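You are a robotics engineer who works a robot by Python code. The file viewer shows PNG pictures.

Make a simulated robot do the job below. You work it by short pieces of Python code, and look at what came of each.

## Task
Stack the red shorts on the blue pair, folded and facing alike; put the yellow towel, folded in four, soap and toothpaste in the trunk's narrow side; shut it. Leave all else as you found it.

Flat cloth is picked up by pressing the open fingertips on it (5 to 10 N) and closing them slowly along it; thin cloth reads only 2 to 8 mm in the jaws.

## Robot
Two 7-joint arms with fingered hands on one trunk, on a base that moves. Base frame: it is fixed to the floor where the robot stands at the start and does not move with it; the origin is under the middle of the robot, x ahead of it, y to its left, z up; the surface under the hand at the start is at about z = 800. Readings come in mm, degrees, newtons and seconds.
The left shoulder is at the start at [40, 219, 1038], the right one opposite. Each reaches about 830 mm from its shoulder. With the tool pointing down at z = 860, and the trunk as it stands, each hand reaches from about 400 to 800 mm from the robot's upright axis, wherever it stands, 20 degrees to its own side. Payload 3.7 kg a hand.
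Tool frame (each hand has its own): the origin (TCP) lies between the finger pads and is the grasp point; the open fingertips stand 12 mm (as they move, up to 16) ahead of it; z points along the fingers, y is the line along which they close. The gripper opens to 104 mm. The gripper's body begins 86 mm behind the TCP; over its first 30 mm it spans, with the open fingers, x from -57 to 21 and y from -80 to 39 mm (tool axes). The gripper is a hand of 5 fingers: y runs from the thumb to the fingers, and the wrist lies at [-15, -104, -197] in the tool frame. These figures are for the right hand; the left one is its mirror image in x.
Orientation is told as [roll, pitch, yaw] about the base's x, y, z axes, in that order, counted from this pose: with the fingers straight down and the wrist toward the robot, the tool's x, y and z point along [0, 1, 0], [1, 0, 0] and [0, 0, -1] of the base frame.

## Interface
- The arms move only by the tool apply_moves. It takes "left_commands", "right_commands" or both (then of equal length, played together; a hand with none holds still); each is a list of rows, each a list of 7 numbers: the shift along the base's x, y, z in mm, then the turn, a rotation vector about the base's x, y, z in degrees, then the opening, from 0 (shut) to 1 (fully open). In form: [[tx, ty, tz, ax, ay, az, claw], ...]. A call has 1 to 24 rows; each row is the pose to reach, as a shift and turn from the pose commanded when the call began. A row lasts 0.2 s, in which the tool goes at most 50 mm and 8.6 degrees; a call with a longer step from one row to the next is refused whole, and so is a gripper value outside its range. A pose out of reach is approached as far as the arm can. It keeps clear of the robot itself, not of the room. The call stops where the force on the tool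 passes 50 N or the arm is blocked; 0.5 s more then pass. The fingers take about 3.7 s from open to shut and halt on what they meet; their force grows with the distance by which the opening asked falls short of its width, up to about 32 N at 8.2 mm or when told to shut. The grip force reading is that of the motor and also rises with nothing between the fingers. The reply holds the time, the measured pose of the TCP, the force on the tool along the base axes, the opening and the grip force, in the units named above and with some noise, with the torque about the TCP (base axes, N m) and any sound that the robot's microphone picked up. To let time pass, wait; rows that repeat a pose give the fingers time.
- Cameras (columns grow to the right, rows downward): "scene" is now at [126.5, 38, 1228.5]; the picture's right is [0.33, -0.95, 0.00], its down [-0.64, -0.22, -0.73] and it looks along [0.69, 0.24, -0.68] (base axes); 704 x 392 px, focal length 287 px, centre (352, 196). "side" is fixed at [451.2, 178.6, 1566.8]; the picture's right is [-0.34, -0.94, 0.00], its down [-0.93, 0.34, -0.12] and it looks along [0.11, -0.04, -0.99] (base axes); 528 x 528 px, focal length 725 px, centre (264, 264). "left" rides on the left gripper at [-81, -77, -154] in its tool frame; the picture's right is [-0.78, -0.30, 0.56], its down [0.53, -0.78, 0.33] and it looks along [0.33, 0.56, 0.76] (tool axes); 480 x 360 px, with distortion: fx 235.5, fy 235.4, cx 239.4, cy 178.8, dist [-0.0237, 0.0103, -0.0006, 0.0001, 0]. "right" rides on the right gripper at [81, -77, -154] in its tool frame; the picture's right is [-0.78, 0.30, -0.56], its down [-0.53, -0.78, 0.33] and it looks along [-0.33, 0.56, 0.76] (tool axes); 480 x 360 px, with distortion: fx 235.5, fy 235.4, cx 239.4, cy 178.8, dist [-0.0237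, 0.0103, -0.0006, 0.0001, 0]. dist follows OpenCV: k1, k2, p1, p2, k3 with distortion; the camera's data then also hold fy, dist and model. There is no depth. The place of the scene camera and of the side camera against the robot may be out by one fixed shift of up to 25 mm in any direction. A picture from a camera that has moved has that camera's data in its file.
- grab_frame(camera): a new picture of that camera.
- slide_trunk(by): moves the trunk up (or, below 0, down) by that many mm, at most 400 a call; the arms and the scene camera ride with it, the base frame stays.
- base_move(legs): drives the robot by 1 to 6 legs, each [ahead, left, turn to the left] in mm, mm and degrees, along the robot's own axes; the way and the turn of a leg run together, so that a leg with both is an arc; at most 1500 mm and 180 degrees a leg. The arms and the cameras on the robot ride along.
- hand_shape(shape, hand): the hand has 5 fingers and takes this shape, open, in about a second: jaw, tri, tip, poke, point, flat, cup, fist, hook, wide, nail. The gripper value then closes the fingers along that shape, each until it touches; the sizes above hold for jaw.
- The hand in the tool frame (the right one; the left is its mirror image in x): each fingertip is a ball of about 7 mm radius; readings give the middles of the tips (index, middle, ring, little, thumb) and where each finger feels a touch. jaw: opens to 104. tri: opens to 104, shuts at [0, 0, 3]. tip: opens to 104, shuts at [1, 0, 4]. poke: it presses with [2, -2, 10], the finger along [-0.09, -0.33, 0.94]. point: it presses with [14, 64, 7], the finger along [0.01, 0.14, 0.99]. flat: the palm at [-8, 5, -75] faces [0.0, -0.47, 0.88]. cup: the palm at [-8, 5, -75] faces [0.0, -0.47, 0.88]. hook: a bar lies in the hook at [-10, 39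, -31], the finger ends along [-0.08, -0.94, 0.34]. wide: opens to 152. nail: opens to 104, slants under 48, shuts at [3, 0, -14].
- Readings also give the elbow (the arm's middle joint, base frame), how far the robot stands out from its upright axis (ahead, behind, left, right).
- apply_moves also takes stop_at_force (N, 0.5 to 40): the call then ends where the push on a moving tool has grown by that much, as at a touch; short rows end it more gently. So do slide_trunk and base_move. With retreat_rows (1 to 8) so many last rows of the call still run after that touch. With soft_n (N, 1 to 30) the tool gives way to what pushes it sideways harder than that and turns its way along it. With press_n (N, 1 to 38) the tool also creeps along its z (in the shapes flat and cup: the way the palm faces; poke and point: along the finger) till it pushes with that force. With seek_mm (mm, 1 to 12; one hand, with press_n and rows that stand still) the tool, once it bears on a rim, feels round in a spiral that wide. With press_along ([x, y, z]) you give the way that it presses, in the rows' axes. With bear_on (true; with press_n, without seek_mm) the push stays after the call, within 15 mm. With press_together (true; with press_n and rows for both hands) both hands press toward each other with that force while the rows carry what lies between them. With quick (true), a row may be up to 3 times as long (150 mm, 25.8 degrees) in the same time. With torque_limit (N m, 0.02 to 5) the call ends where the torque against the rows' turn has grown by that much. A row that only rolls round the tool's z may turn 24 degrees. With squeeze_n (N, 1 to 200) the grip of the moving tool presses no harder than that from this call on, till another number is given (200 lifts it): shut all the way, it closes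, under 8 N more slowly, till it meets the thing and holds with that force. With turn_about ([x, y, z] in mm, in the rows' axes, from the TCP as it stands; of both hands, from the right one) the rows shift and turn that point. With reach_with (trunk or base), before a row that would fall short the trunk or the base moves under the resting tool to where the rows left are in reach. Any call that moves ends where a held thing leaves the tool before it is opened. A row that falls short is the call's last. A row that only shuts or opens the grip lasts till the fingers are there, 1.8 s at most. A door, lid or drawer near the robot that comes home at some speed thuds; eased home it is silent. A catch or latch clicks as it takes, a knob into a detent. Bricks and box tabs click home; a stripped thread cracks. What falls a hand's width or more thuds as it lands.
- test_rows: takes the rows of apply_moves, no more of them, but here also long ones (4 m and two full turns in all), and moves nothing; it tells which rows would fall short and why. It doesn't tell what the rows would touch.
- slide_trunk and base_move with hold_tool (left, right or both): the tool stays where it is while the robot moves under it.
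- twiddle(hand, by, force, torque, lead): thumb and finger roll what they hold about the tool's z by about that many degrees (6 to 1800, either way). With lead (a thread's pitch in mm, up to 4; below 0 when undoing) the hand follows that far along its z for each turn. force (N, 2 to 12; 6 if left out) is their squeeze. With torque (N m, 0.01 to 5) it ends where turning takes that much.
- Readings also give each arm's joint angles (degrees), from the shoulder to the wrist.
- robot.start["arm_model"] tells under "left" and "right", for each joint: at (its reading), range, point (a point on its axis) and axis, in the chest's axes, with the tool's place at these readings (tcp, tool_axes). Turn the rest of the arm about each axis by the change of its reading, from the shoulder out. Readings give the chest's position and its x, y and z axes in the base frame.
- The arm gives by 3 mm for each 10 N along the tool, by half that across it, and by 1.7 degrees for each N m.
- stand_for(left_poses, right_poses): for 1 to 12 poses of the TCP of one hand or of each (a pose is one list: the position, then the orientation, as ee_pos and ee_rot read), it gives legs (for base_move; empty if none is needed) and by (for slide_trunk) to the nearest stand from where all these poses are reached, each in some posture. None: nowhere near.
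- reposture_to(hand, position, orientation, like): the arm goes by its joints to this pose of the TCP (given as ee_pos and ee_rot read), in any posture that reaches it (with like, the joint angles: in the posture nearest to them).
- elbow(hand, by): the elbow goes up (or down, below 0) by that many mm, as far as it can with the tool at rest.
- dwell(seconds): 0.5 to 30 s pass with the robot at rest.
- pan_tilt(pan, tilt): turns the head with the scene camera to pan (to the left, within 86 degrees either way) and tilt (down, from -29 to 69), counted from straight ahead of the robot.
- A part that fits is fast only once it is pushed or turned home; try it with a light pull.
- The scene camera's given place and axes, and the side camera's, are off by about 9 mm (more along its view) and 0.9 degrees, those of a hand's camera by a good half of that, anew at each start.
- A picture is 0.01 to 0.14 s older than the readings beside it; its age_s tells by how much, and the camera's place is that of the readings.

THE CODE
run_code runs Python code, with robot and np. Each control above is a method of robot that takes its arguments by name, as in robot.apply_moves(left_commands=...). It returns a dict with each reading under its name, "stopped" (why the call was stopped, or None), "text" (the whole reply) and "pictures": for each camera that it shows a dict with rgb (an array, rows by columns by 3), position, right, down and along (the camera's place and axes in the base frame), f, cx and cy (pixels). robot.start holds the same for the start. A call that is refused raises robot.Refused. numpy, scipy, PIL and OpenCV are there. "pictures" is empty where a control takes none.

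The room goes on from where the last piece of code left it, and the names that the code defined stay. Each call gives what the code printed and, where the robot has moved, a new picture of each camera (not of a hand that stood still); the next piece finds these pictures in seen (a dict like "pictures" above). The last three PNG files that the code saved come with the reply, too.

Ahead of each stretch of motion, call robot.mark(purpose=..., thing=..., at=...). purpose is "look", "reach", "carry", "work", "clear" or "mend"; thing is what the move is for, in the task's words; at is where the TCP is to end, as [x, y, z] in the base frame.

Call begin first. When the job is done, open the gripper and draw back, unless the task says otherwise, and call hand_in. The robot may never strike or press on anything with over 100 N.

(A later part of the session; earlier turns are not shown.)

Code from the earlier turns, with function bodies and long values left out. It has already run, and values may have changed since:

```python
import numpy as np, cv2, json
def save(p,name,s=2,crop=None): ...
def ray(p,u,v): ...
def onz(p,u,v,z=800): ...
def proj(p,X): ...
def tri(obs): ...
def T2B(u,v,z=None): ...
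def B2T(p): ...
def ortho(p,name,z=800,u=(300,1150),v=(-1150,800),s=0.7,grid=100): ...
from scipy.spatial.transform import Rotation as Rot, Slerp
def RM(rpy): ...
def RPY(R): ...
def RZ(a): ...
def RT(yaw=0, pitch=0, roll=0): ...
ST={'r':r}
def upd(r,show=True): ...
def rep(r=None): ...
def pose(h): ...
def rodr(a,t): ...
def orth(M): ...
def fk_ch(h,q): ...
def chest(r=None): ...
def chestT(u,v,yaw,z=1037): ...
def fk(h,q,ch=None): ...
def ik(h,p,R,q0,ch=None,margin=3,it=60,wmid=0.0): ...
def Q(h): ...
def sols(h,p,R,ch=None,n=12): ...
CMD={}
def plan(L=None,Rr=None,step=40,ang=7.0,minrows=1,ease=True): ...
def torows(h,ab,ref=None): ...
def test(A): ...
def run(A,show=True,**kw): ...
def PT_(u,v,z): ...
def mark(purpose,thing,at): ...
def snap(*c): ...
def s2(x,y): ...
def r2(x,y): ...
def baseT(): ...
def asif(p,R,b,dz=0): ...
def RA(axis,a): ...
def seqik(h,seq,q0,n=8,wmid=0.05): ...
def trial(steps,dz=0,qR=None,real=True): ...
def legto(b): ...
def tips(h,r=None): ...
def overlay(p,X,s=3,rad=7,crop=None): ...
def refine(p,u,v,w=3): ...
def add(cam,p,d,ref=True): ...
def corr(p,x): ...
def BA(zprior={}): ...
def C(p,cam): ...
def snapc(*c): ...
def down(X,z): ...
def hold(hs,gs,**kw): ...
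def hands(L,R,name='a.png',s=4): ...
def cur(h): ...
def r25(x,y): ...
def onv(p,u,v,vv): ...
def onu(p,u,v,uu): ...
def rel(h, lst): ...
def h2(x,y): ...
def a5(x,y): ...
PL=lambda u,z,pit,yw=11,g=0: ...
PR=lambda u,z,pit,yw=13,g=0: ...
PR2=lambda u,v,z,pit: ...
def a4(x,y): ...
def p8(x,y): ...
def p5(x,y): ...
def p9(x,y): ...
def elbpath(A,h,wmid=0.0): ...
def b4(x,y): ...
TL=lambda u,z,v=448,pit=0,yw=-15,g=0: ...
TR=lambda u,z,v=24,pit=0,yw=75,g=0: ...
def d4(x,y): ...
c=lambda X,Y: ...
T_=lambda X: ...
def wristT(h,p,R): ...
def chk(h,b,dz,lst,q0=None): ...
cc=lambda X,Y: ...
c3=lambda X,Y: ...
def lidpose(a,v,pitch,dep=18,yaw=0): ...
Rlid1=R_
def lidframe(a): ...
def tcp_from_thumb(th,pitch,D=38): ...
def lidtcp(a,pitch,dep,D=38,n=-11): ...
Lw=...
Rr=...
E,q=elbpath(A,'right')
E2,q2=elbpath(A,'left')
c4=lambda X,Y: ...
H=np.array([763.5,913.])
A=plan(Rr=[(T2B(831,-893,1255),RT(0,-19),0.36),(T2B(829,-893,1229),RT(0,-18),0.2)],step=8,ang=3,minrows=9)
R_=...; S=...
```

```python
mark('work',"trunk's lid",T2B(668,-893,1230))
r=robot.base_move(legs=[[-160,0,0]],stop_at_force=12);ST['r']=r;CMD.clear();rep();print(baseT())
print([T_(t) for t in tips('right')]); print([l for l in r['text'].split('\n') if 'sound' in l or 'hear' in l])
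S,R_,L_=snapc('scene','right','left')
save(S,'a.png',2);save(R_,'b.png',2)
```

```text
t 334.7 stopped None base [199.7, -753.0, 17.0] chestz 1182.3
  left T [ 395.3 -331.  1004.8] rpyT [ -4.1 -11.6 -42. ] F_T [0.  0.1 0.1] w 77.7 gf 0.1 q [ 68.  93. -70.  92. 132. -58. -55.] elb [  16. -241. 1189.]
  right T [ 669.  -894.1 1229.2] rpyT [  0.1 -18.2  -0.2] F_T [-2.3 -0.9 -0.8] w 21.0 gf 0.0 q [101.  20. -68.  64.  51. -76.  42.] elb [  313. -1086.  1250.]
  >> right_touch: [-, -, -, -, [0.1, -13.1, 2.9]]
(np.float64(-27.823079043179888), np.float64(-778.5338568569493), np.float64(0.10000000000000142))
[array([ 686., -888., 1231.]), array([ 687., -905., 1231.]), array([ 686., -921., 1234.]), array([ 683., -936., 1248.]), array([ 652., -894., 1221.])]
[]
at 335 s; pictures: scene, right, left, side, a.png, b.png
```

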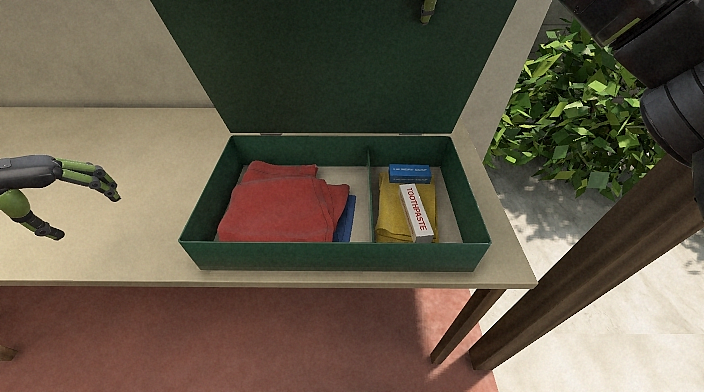

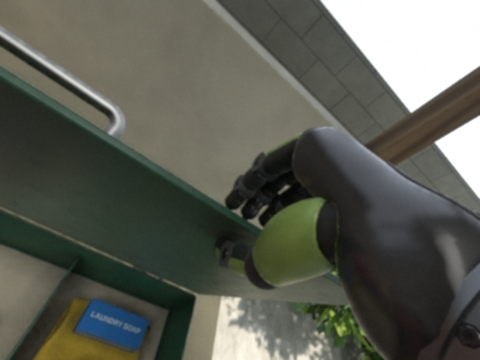

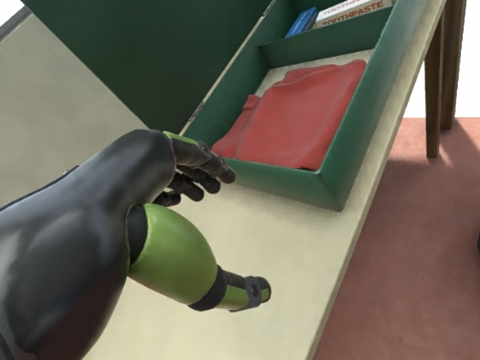

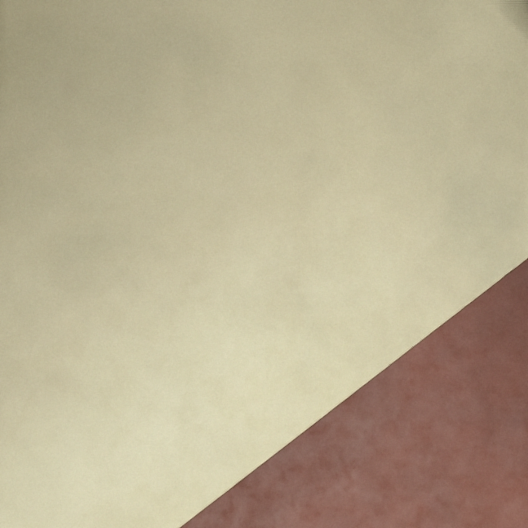

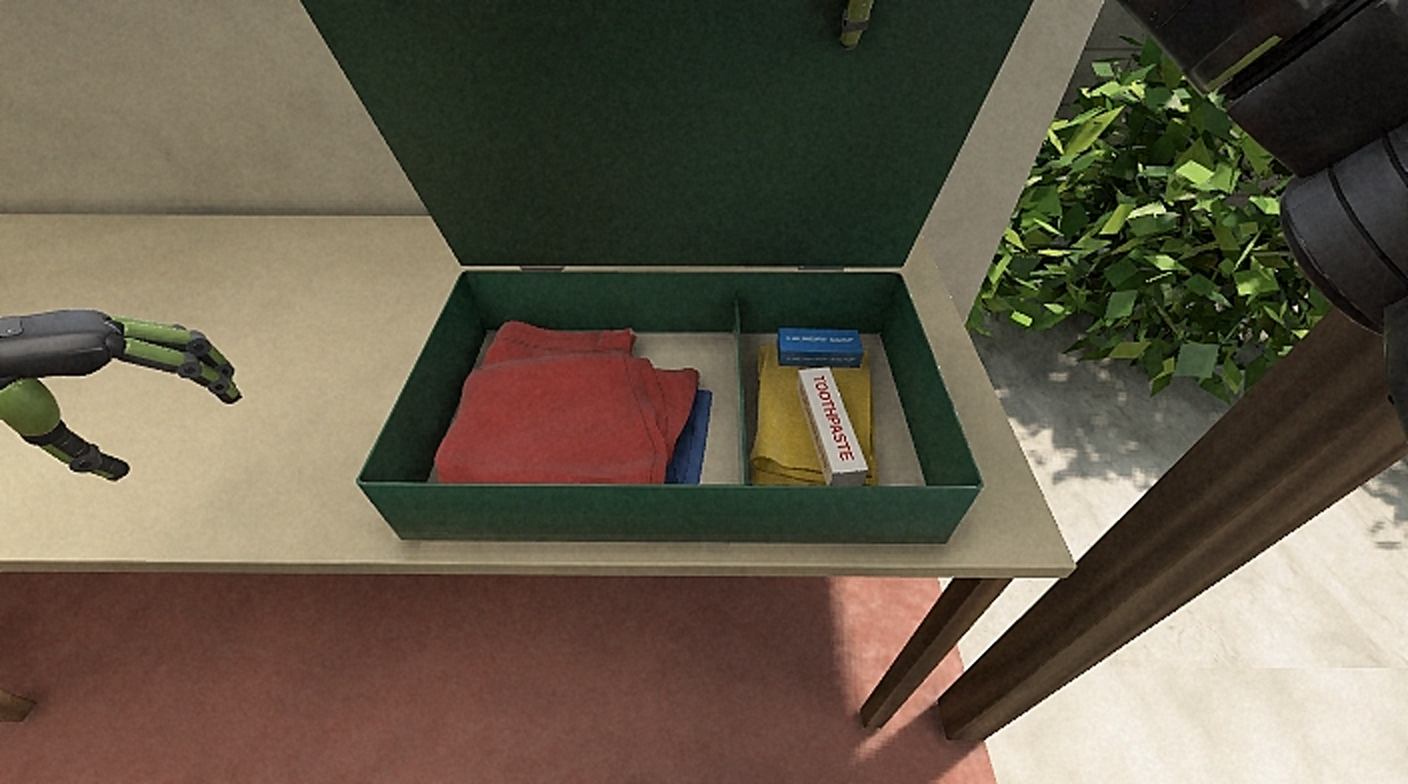

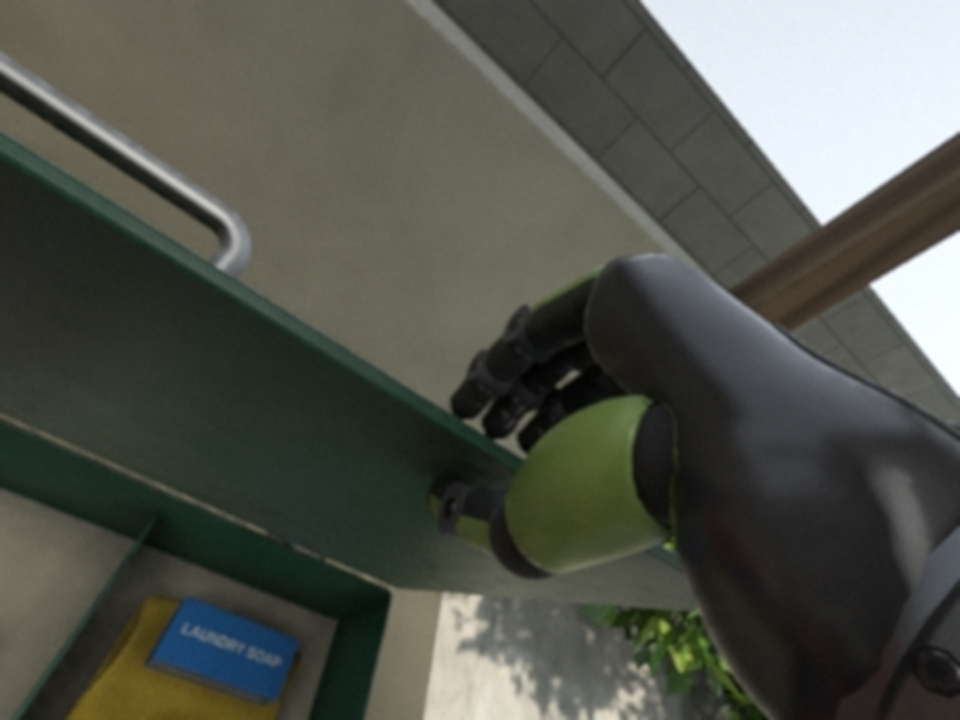

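```python
print('edge now',[T_(onz(R_,*h2(*p),1246)) for p in [(2,160),(300,348),(440,428)]], 'handle bar',[T_(onz(R_,*h2(*p),z)) for p,z in [((200,200),1235),((200,200),1225),((235,232),1230)]])
VV=-894
ang=[(64,-20),(54,-24),(44,-29),(34,-34),(24,-38),(14,-42)]
Rr=[]
for a,p in ang:
    t,Rm=lidtcp(a,p,23,35,-11);Rr.append((T2B(*t),Rm,0.2));print(a,t)
Lw=[(T2B(390,-350,1035),RT(-38,-12,-3),0.72),(T2B(380,-420,1090),RT(-28,-11,-2),0.65),(T2B(378,-510,1125),RT(-18,-10,0),0.6),(T2B(388,-600,1140),RT(-10,-8,0),0.55),(T2B(412,-680,1130),RT(-3,-6,0),0.5),(T2B(445,-722,1100),RT(0,-4,0),0.48)]
A=plan(L=Lw,Rr=Rr,step=24,ang=4)
E,q=elbpath(A,'right');print(E[::4],q);E2,q2=elbpath(A,'left');print(E2[::4],q2)
# thumb radius along the rows
print([round(float(np.linalg.norm(B2T(p+Rm@np.array([0,-17.5,2.8]))[[0,2]]-H))) for p,Rm,g in A['right']])
ok=test(A)
```

```text
edge now [array([ 656., -747., 1246.]), array([ 654., -823., 1246.]), array([ 656., -870., 1246.])] handle bar [array([ 698., -773., 1235.]), array([ 710., -768., 1225.]), array([ 700., -785., 1230.])]
64 (625.2, -894, 1211.8)
54 (576.5, -894, 1181.7)
44 (533.6, -894, 1144.0)
34 (498.1, -894, 1099.4)
24 (471.2, -894, 1049.3)
14 (453.4, -894, 995.4)
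[[  312. -1094.  1245.   496.  -909.  1379.     0.]
 [  293. -1147.  1217.   419.  -909.  1334.     0.]
 [  279. -1174.  1194.   364.  -909.  1285.     0.]
 [  266. -1192.  1166.   316.  -909.  1226.     0.]
 [  254. -1200.  1132.   276.  -909.  1159.     0.]
 [  238. -1202.  1086.   244.  -909.  1072.     0.]] [ 67.  44. -93. 136. -14. -92.  91.]
[[  13. -240. 1190.  306. -220. 1182.    0.]
 [  -9. -242. 1201.  274. -301. 1246.    0.]
 [  39. -241. 1189.  255. -411. 1291.    0.]
 [ 169. -281. 1180.  257. -526. 1317.    0.]
 [ 268. -369. 1196.  279. -636. 1318.    0.]
 [ 305. -433. 1188.  327. -707. 1289.    0.]] [  90.   26.  -68.  115.   56. -104.   76.]
[327, 328, 328, 329, 328, 328, 328, 328, 328, 328, 328, 328, 328, 328, 328, 328, 328, 328, 328, 328, 328]
21 rows: every row is in reach
at 335 s; pictures: scene, side
```

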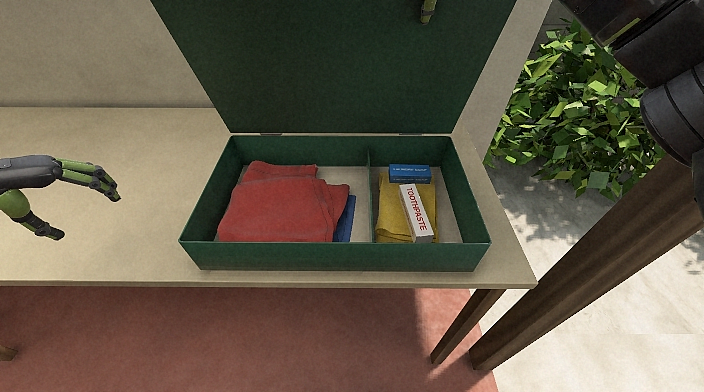

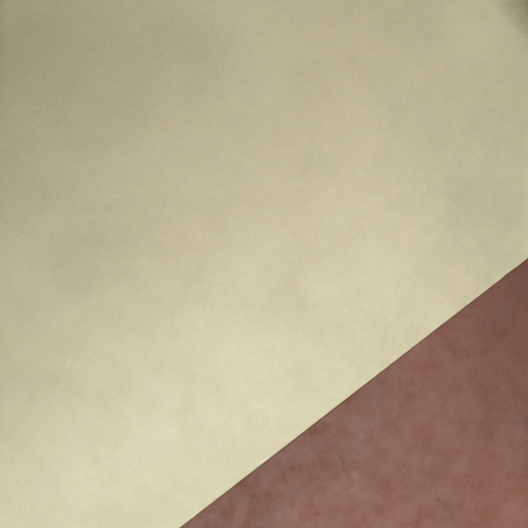

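```python
mark('work',"trunk's lid",Rr[-1][0])
r=run(A);print([l for l in r['text'].split('\n') if 'sound' in l or 'hear' in l])
print([T_(t) for t in tips('right')])
S,R_,L_=snapc('scene','right','left')
save(S,'a.png',3,crop=(150,80,560,330));save(R_,'b.png',2);save(L_,'c.png',2)
```

```text
t 340.2 stopped None base [199.6, -753.0, 17.0] chestz 1182.1
  left T [ 445.2 -722.1 1100.3] rpyT [ 0.1 -4.1 -0.2] F_T [ 0.4 -0.2  0.4] w 50.7 gf 0.1 q [  94.   28.  -73.  115.   60. -101.   79.] elb [ 300. -426. 1209.]
  right T [ 451.4 -894.3  993.9] rpyT [  0.4 -41.9  -0.2] F_T [-3.4  0.7 -3.7] w 20.4 gf 0.0 q [ 66.  44. -92. 136. -14. -92.  92.] elb [  237. -1203.  1085.]
  >> right_touch: [-, -, -, -, [0.2, -23.3, -29.5]]
[]
[array([ 466., -889., 1003.]), array([ 467., -905., 1003.]), array([ 465., -921., 1006.]), array([ 457., -937., 1017.]), array([ 439., -894.,  979.])]
at 340 s; pictures: scene, right, left, side, a.png, b.png, c.png
```

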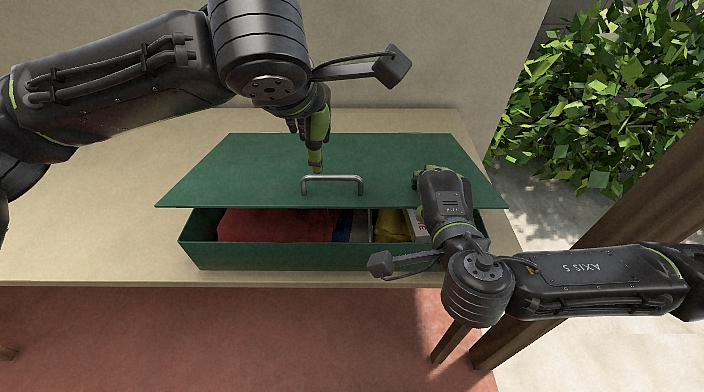

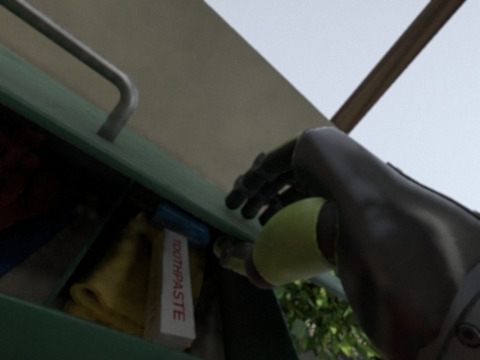

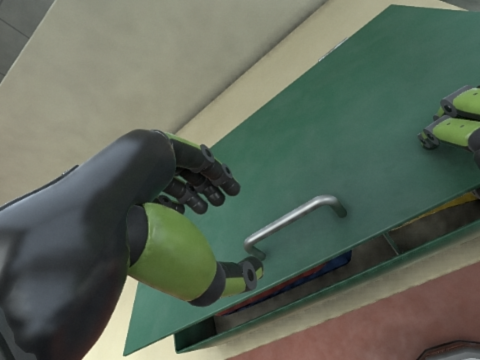

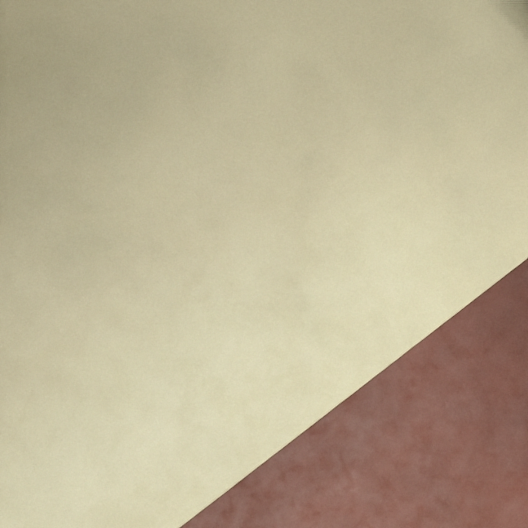

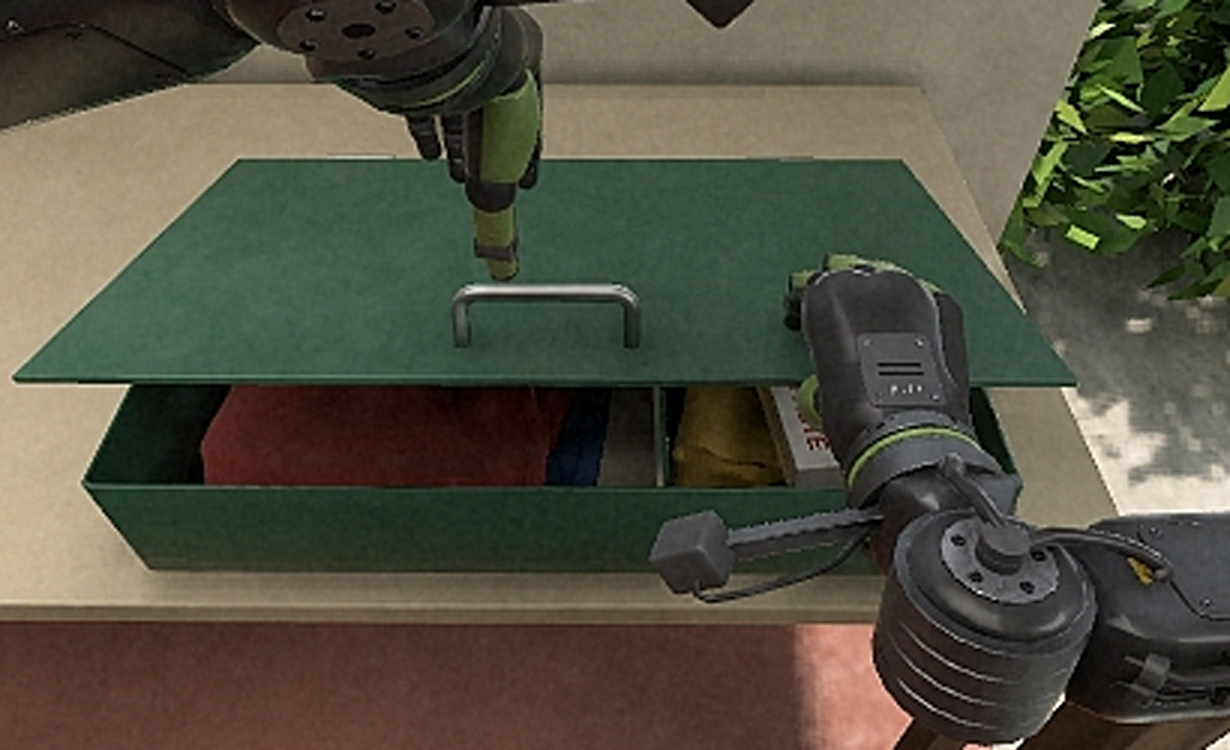

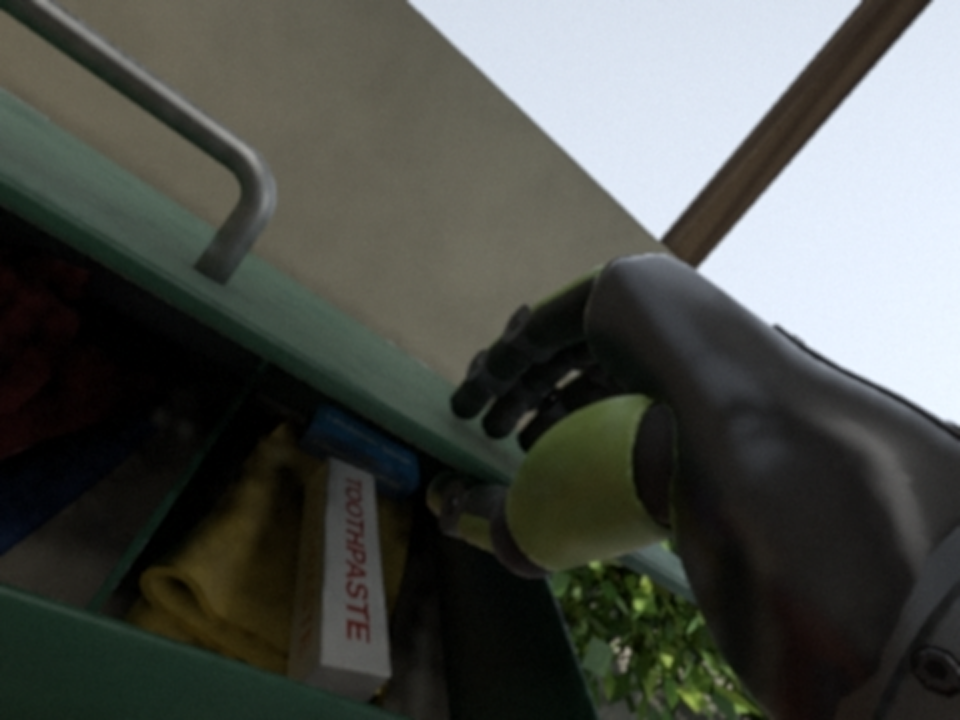

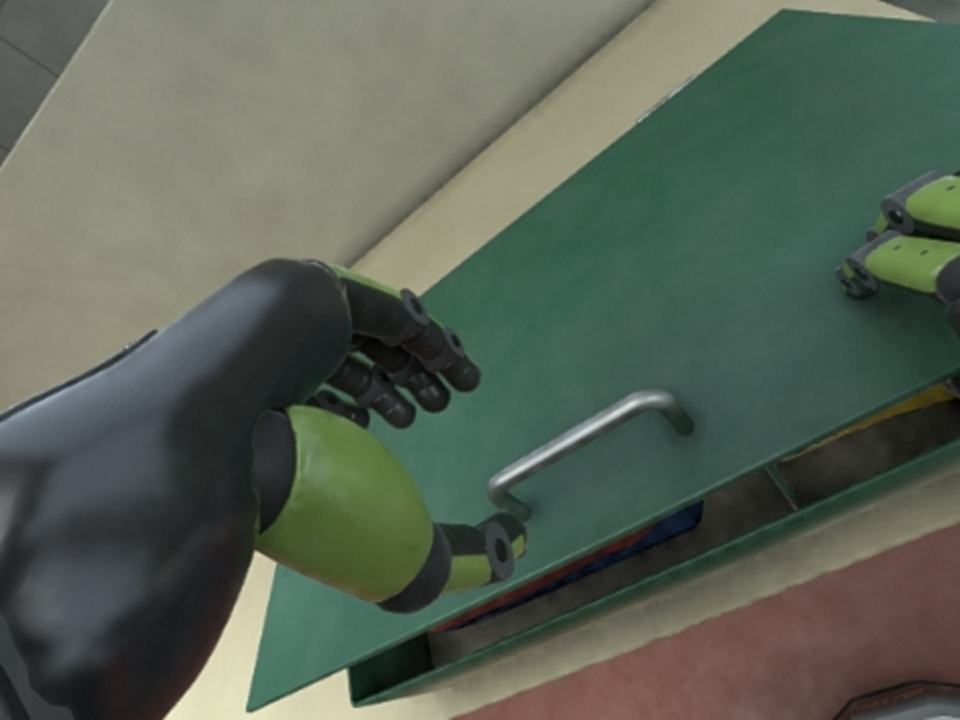

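```python
c3=lambda X,Y:(150+X/3-0.5,80+Y/3-0.5)
for nm,obs in {'right foot':[(S,*c3(632,346)),(L_,*h2(684,428)),(R_,*h2(213,273))],'right bend':[(S,*c3(629,294)),(L_,*h2(660,400)),(R_,*h2(254,176))],'left bend':[(S,*c3(465,293)),(L_,*h2(498,487))],'left foot':[(S,*c3(462,345)),(L_,*h2(522,511))],'lid front-left':[(S,*c3(14,380)),(L_,*h2(248,711))],'rim front-left':[(S,*c3(83,483)),(L_,*h2(354,706))]}.items():
    X,e=tri(obs);print(nm,T_(X),e)
# bar centre line: planes from left and right cameras
for z in (1025,1030,1035,1040):
    print(z,[T_(onz(L_,*h2(*p),z)) for p in [(530,463),(610,417)]],[T_(onz(R_,*h2(*p),z)) for p in [(60,33),(190,122)]],T_(onz(S,*c3(545,291),z)))
```

```text
right foot [ 452. -790.  999.] [1.7, 4.1, 3.7]
right bend [ 458. -787. 1031.] [1.5, 1.7, 2.4]
left bend [ 457. -696. 1034.] [1.4, 2.2]
left foot [ 453. -689.  997.] [2.2, 3.4]
lid front-left [ 414. -450. 1008.] [2.1, 2.4]
rim front-left [ 406. -453.  919.] [1.0, 1.1]
1025 [array([ 465., -712., 1025.]), array([ 466., -761., 1025.])] [array([ 497., -710., 1025.]), array([ 505., -749., 1025.])] [ 467. -742. 1025.]
1030 [array([ 463., -714., 1030.]), array([ 463., -762., 1030.])] [array([ 465., -728., 1030.]), array([ 472., -761., 1030.])] [ 461. -742. 1030.]
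1035 [array([ 461., -716., 1035.]), array([ 461., -762., 1035.])] [array([ 433., -747., 1035.]), array([ 438., -773., 1035.])] [ 456. -743. 1035.]
1040 [array([ 458., -718., 1040.]), array([ 458., -763., 1040.])] [array([ 401., -765., 1040.]), array([ 405., -784., 1040.])] [ 451. -744. 1040.]
at 340 s; pictures: none, as the robot has not moved
```

```python
A=plan(L=[(T2B(459,-746,1060),RT(0,-3),0.42),(T2B(460,-749,1027),RT(0,-2),0.36)],step=16,ang=3)
if test(A):
    mark('reach',"trunk's lid handle",T2B(460,-749,1027))
    r=run(A,stop_at_force=6)
    print([T_(t) for t in tips('left')])
    if not r['stopped']:
        hold(['left'],[0.0],squeeze_n=22);rep()
    S,R_,L_=snapc('scene','right','left')
    save(R_,'b.png',2);save(L_,'c.png',2)
```

```text
7 rows: every row is in reach
t 343.8 stopped None base [199.6, -752.9, 17.0] chestz 1182.1
  left T [ 459.8 -748.7 1027.1] rpyT [-0.2 -2.2  0.3] F_T [0.  0.1 0. ] w 38.1 gf 0.0 q [ 87.  24. -79. 111.  51. -96.  81.] elb [ 310. -446. 1169.]
  right T [ 451.7 -894.5  993.9] rpyT [  0.4 -41.9  -0.2] F_T [-3.6  0.6 -4.1] w 21.0 gf 0.0 q [ 66.  44. -92. 136. -14. -92.  92.] elb [  237. -1203.  1085.]
  >> right_touch: [-, -, -, -, [1.1, -22.7, -29.8]]
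[array([ 485., -755., 1024.]), array([ 485., -738., 1024.]), array([ 486., -722., 1028.]), array([ 488., -706., 1041.]), array([ 432., -749., 1022.])]
t 345.7 stopped None base [199.7, -752.9, 17.0] chestz 1182.0
  left T [ 461.2 -749.  1026.3] rpyT [-0.1 -1.6  0.2] F_T [ 4.3 -1.7 -0.1] w 0.0 gf 22.4 q [ 87.  24. -79. 111.  52. -96.  81.] elb [ 310. -447. 1169.]
  right T [ 452.6 -894.7  993.6] rpyT [  0.4 -41.9  -0.2] F_T [-3.3  1.2 -3.1] w 22.5 gf 0.0 q [ 66.  44. -92. 136. -14. -92.  92.] elb [  237. -1203.  1085.]
  >> left_touch: [[-4.9, 2.6, -1.7], [10.3, 2.8, 0.1], [28.1, 3.3, -3.8], [43.7, 3.0, -7.1], [0.3, -5.4, -2.4]] | right_touch: [-, -, -, -, [0.5, -23.2, -28.9]]
at 346 s; pictures: scene, left, side, b.png, c.png
```

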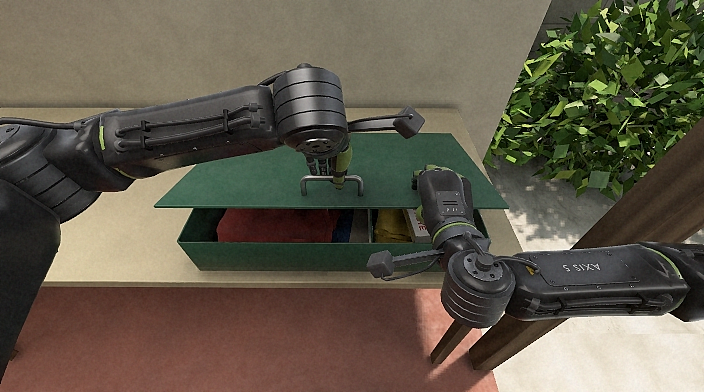

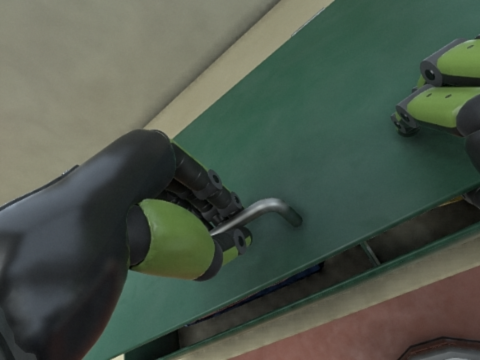

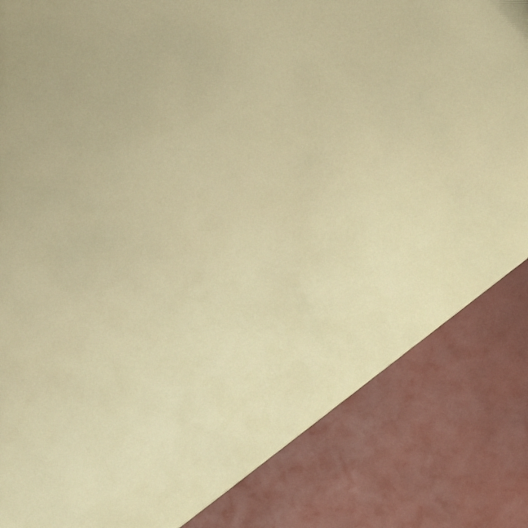

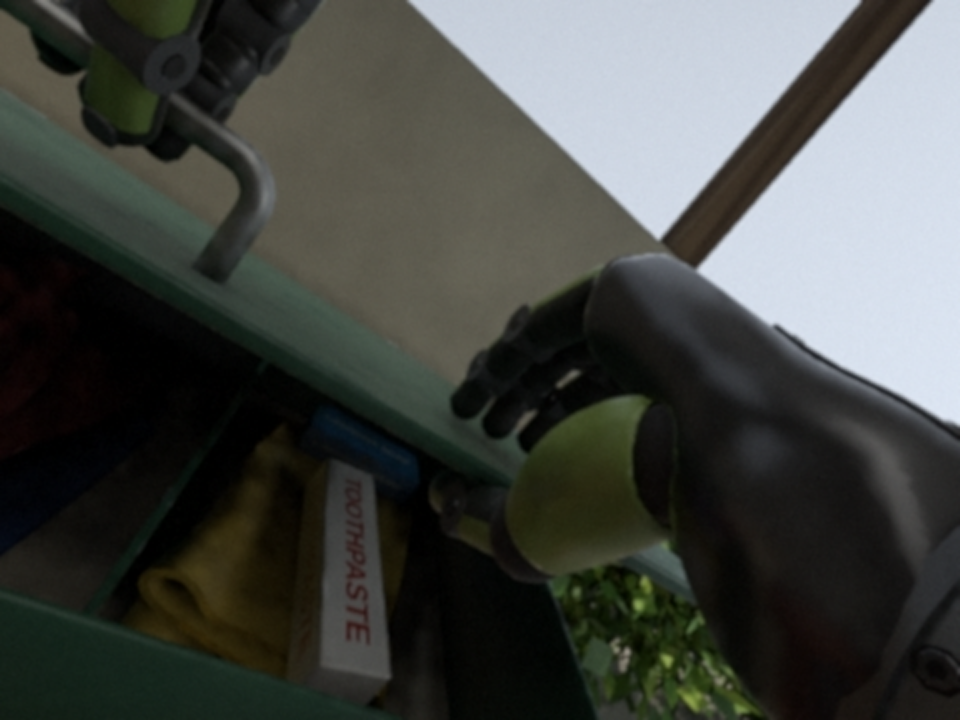

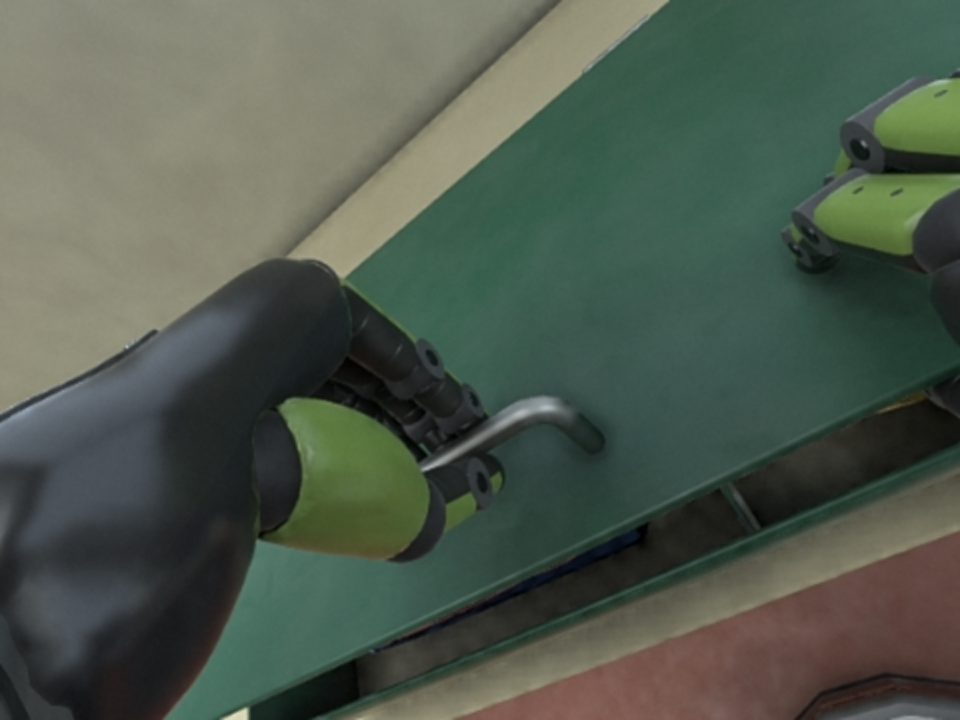

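```python
mark('clear',"trunk's lid",T2B(350,-930,1005))
A=plan(Rr=[(T2B(446,-894,993),RT(0,-42),0.36),(T2B(405,-897,1002),RT(0,-41),0.5),(T2B(352,-935,1000),RT(2,-32),0.65)],step=12,ang=3,minrows=10)
print(elbpath(A,'right')[0][[0,-1]],elbpath(A,'right')[1])
if test(A):
    r=run(A);print([l for l in r['text'].split('\n') if 'sound' in l or 'hear' in l])
    p0,R0=pose('left');t0=B2T(p0)
    if r['left_gripper_force']>15 and 'left_touch' in r:
        def rot_about(t,da):
            d=t[[0,2]]-H;c_,s_=np.cos(np.radians(da)),np.sin(np.radians(da))
            d=np.array([c_*d[0]-s_*d[1],s_*d[0]+c_*d[1]]);return np.array([H[0]+d[0],t[1],H[1]+d[1]])
        base0=np.array([461.5,-749,1027.])
        Lw=[(T2B(*rot_about(base0,da)),RT(0,-2-da),0.0) for da in (4,8,12)]
        print([B2T(w[0]).round(1) for w in Lw])
        A=plan(L=Lw,step=9,ang=2)
        if test(A):
            mark('work',"trunk's lid",T2B(*rot_about(base0,14.6)))
            r=run(A);print([l for l in r['text'].split('\n') if 'sound' in l or 'hear' in l])
S,R_,L_=snapc('scene','right','left')
save(S,'a.png',3,crop=(150,80,560,330));save(R_,'b.png',2);save(L_,'c.png',2)
```

```text
[[  239. -1202.  1081.   237.  -909.  1070.     0.]
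 [  238. -1214.  1104.   226.  -921.  1087.    75.]] [ 71.  46. -96. 141.  -1. -96.  93.]
11 rows: right hand would fall short: row 5, 6, 7, 8, 9, 10, 11 (row 5: joint 4 at its end (1 is at the shoulder); short by 8.0 mm and 0.0 degrees; the last pose is in reach with the trunk moved by -250.0 mm; with reach_with the robot looks for a place from which the rows are in reach)
at 346 s; pictures: scene, side, a.png, b.png, c.png
```

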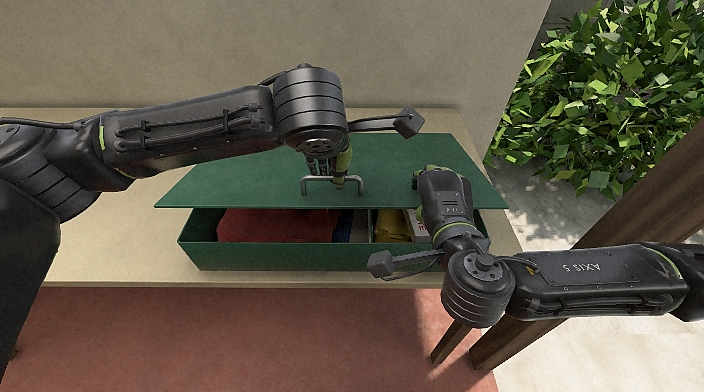

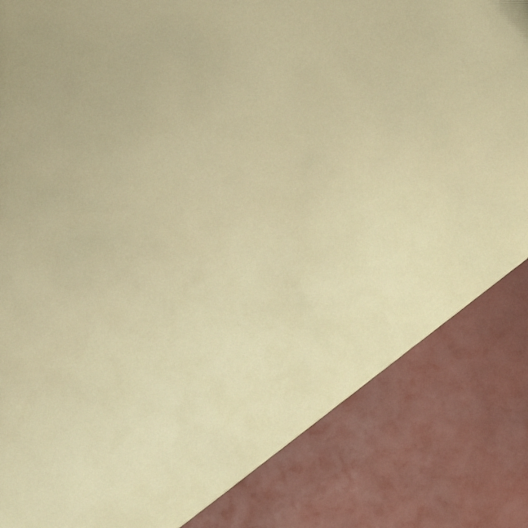

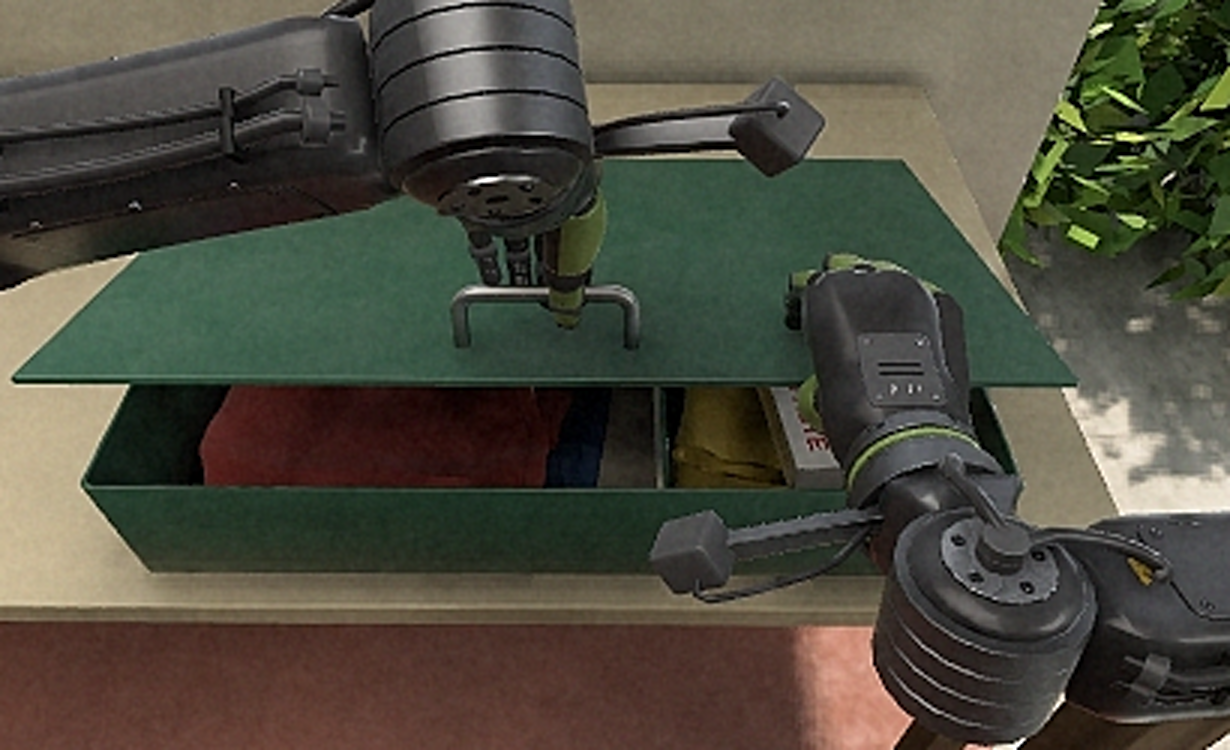

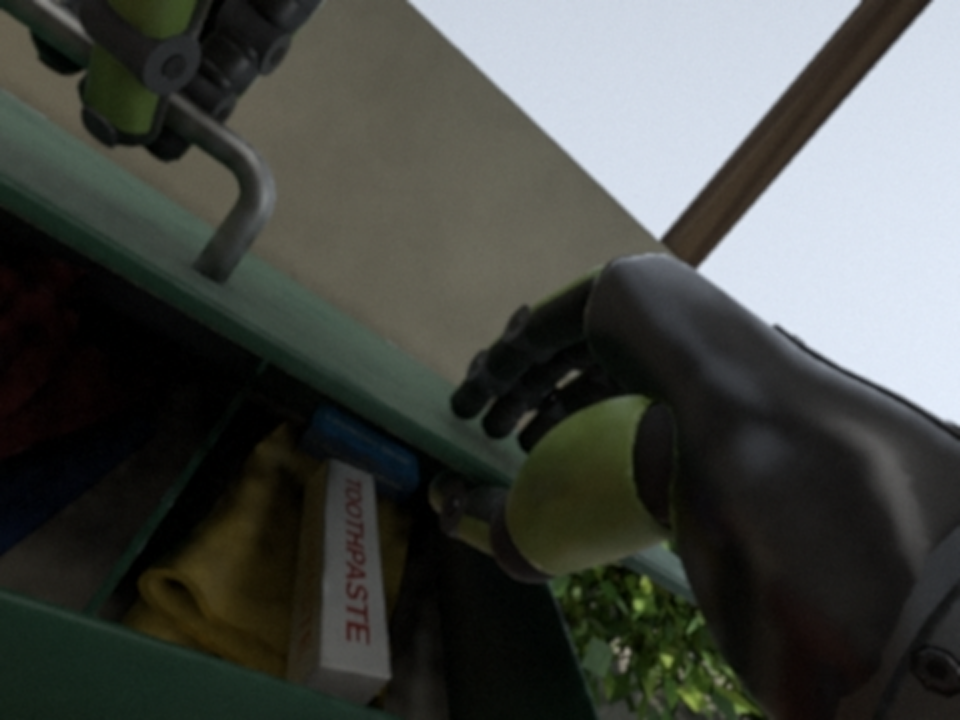

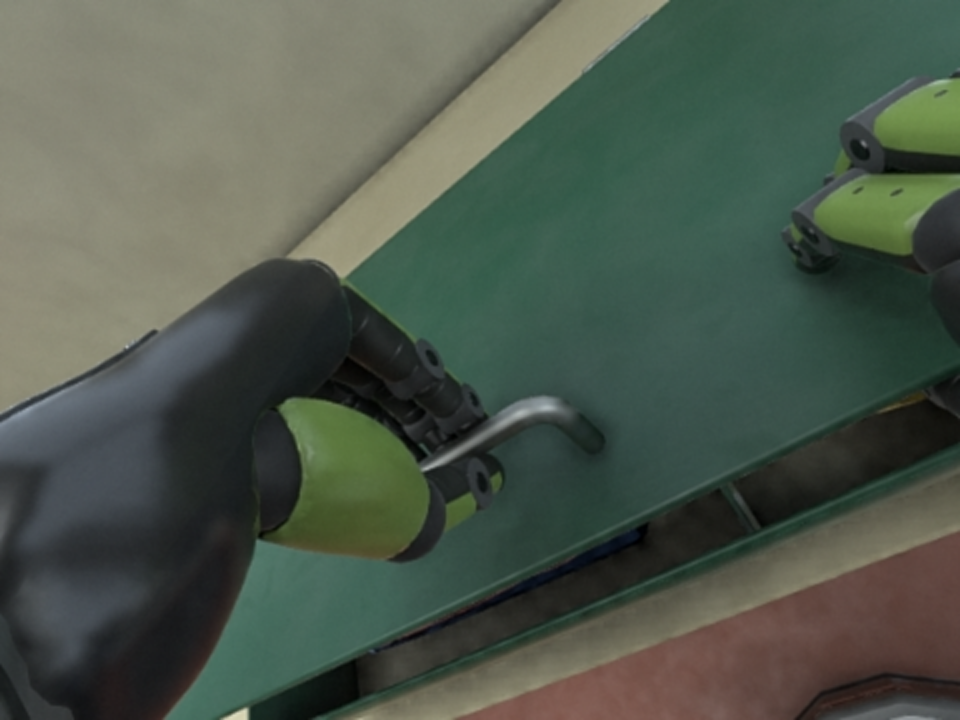

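```python
A=plan(Rr=[(T2B(448,-896,995),RT(0,-41),0.55),(T2B(440,-925,1006),RT(0,-28),0.9),(T2B(433,-975,1030),RT(0,-12),1.0)],step=8,ang=2.2,minrows=16,ease=False)
# give the opening its time: at most 0.055 a row
g=np.minimum(1.0,0.2+0.055*np.arange(1,len(A['right'])+1))
pad=[(pose('right')[0],pose('right')[1],0.2)]*0
A['right']=[(p,Rm,float(gg)) for (p,Rm,_),gg in zip(A['right'],g)]
print([tuple(B2T(p+Rm@np.array([0,-(7+52*gg),2.5]))[[0,2]].round()) for p,Rm,gg in A['right']])
print(elbpath(A,'right')[0][[0,-1]],elbpath(A,'right')[1])
ok=test(A)
```

```text
[(np.float64(434.0), np.float64(980.0)), (np.float64(430.0), np.float64(981.0)), (np.float64(426.0), np.float64(981.0)), (np.float64(422.0), np.float64(982.0)), (np.float64(418.0), np.float64(982.0)), (np.float64(413.0), np.float64(983.0)), (np.float64(409.0), np.float64(985.0)), (np.float64(405.0), np.float64(987.0)), (np.float64(400.0), np.float64(989.0)), (np.float64(396.0), np.float64(992.0)), (np.float64(392.0), np.float64(995.0)), (np.float64(388.0), np.float64(998.0)), (np.float64(384.0), np.float64(1002.0)), (np.float64(380.0), np.float64(1006.0)), (np.float64(377.0), np.float64(1010.0)), (np.float64(376.0), np.float64(1015.0))]
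[[  239. -1205.  1086.   240.  -912.  1078.     0.]
 [  192. -1264.  1160.   290.  -990.  1201.     0.]] [ 82.  60. -76. 134.  45. -84.  74.]
16 rows: every row is in reach
at 346 s; pictures: scene, side
```

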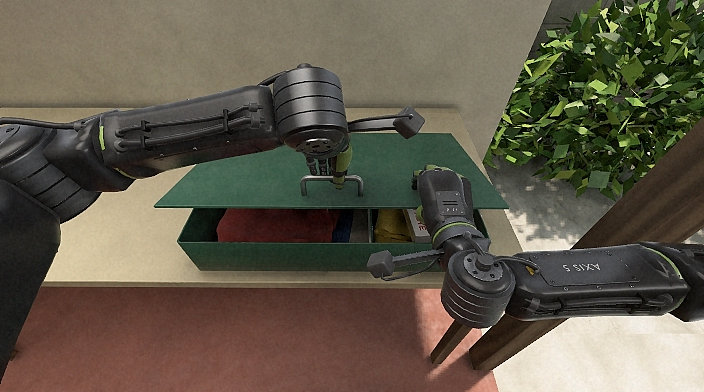

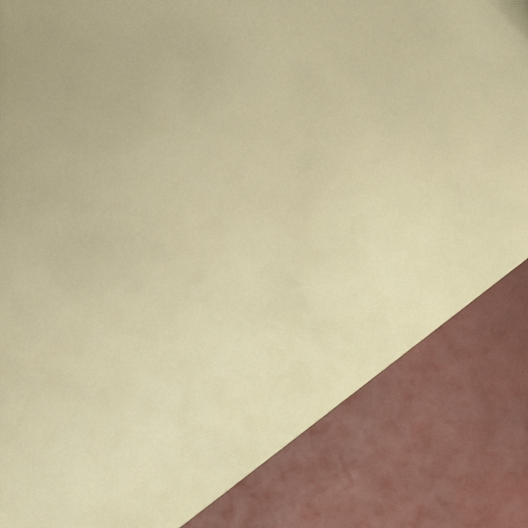

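```python
p0,R0=cur('right')
rows=[(p0,R0)]*2+[(p,Rm) for p,Rm,_ in A['right']]
A2={'right':[(p,Rm,float(min(1.0,0.2+0.055*(i+1)))) for i,(p,Rm) in enumerate(rows)]}
mark('clear',"trunk's lid",T2B(433,-975,1030))
r=run(A2);print([l for l in r['text'].split('\n') if 'sound' in l or 'hear' in l]);print([T_(t) for t in tips('right')])
def rot_about(t,da):
    d=t[[0,2]]-H;c_,s_=np.cos(np.radians(da)),np.sin(np.radians(da))
    d=np.array([c_*d[0]-s_*d[1],s_*d[0]+c_*d[1]]);return np.array([H[0]+d[0],t[1],H[1]+d[1]])
base0=np.array([461.5,-749,1027.])
Fz=r['left_force'][2]
if not r['stopped'] and Fz<-2.5 and 'right_touch' not in r:
    Lw=[(T2B(*rot_about(base0,da)),RT(0,-2-da),0.0) for da in (4,8,12)]
    print([B2T(w[0]).round(1) for w in Lw])
    A=plan(L=Lw,step=9,ang=2)
    if test(A):
        mark('work',"trunk's lid",T2B(*rot_about(base0,14.6)))
        r=run(A);print([l for l in r['text'].split('\n') if 'sound' in l or 'hear' in l])
S,R_,L_=snapc('scene','right','left')
save(S,'a.png',3,crop=(150,80,560,330));save(R_,'b.png',2);save(L_,'c.png',2)
```

```text
Traceback (most recent call last):
  File "code118", line 5, in <module>
    r=run(A2);print([l for l in r['text'].split('\n') if 'sound' in l or 'hear' in l]);print([T_(t) for t in tips('right')])
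  File "code7", line 40, in run
    r=robot.apply_moves(**{h+'_commands':torows(h,A[h][a:b]) for h in A},**kw);ST['r']=r
Refused: row 1 steps farther than a row can; nothing moved
at 346 s; pictures: scene, side
```

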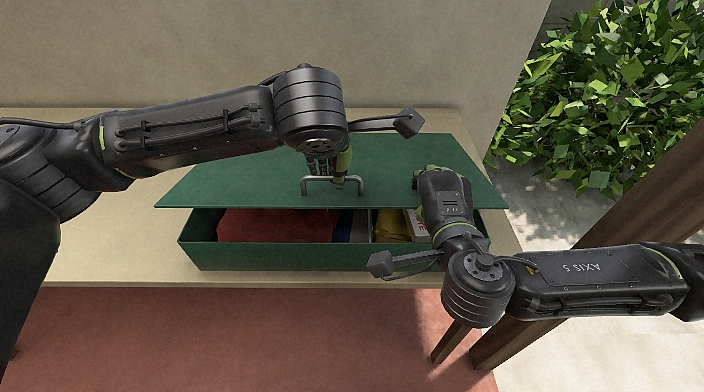

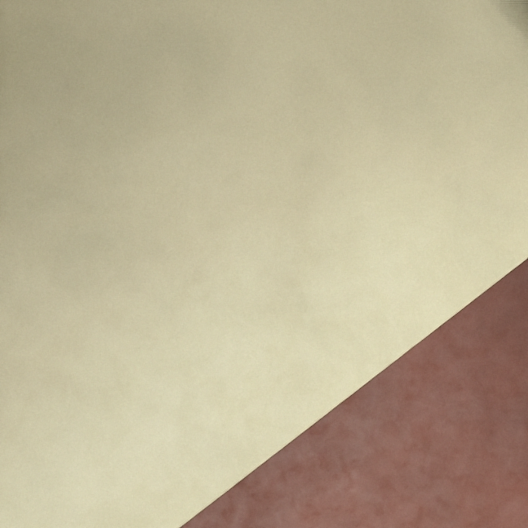

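```python
R0=np.array([[0,1,0],[1,0,0],[0,0,-1]],float)
rep()
pr,Rr_=cur('right')
assert np.degrees(Rot.from_matrix(Rr_@RT(0,-42).T).magnitude())<1.5
assert np.degrees(Rot.from_matrix(cur('left')[1]@RT(0,-2).T).magnitude())<1.5
A=plan(Rr=[(T2B(448,-896,995),RT(0,-41),0.55),(T2B(440,-925,1006),RT(0,-28),0.9),(T2B(433,-975,1030),RT(0,-12),1.0)],step=8,ang=2.2,minrows=16,ease=False)
rows_=[(pr,Rr_)]*2+[(p_,m_) for p_,m_,_ in A['right']]
A2={'right':[(p_,m_,float(min(1.0,0.2+0.055*(i+1)))) for i,(p_,m_) in enumerate(rows_)]}
print(np.round(torows('right',A2['right']),1)[[0,2,8,-1]])
if test(A2):
    mark('clear',"trunk's lid",T2B(433,-975,1030))
    r=run(A2);print([l for l in r['text'].split('\n') if 'sound' in l or 'hear' in l]);print([T_(t) for t in tips('right')])
    S,R_,L_=snapc('scene','right','left')
    save(S,'a.png',3,crop=(150,80,560,330));save(L_,'c.png',2)
```

```text
t 345.7 stopped None base [199.7, -752.9, 17.0] chestz 1182.0
  left T [ 461.2 -749.  1026.3] rpyT [-0.1 -1.6  0.2] F_T [ 4.3 -1.7 -0.1] w 0.0 gf 22.4 q [ 87.  24. -79. 111.  52. -96.  81.] elb [ 310. -447. 1169.]
  right T [ 452.6 -894.7  993.6] rpyT [  0.4 -41.9  -0.2] F_T [-3.3  1.2 -3.1] w 22.5 gf 0.0 q [ 66.  44. -92. 136. -14. -92.  92.] elb [  237. -1203.  1085.]
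  >> left_touch: [[-4.9, 2.6, -1.7], [10.3, 2.8, 0.1], [28.1, 3.3, -3.8], [43.7, 3.0, -7.1], [0.3, -5.4, -2.4]] | right_touch: [-, -, -, -, [0.5, -23.2, -28.9]]
[[  0.    0.    0.    0.    0.    0.    0.3]
 [ -4.   -3.6   1.9  -0.7   1.3  -0.1   0.4]
 [ -3.3 -30.2  11.4  -4.1  12.3  -0.    0.7]
 [  4.6 -82.5  36.4  -9.   28.5   0.    1. ]]
18 rows: every row is in reach
t 351.3 stopped None base [199.7, -752.9, 17.0] chestz 1181.6
  left T [ 460.4 -749.  1023.4] rpyT [ 0.3 -1.7 -0.4] F_T [ 4.   0.2 -0.8] w 0.0 gf 22.5 q [ 86.  24. -79. 111.  51. -96.  81.] elb [ 310. -446. 1168.]
  right T [ 434.  -975.1 1031.6] rpyT [ -0.1 -12.3   0.2] F_T [ 0.3 -0.2 -0.4] w 96.0 gf 0.1 q [ 82.  61. -76. 135.  45. -83.  73.] elb [  188. -1263.  1163.]
  >> left_touch: [[-4.9, 3.3, -1.4], [11.2, 1.8, -0.2], [27.0, 2.7, -2.0], [45.3, 3.0, -6.8], [0.1, -6.3, -1.7]]
[]
[array([ 491., -967., 1041.]), array([ 493., -985., 1040.]), array([  493., -1003.,  1044.]), array([  485., -1018.,  1062.]), array([ 377., -975., 1017.])]
at 353 s; pictures: scene, right, side, a.png, c.png
```

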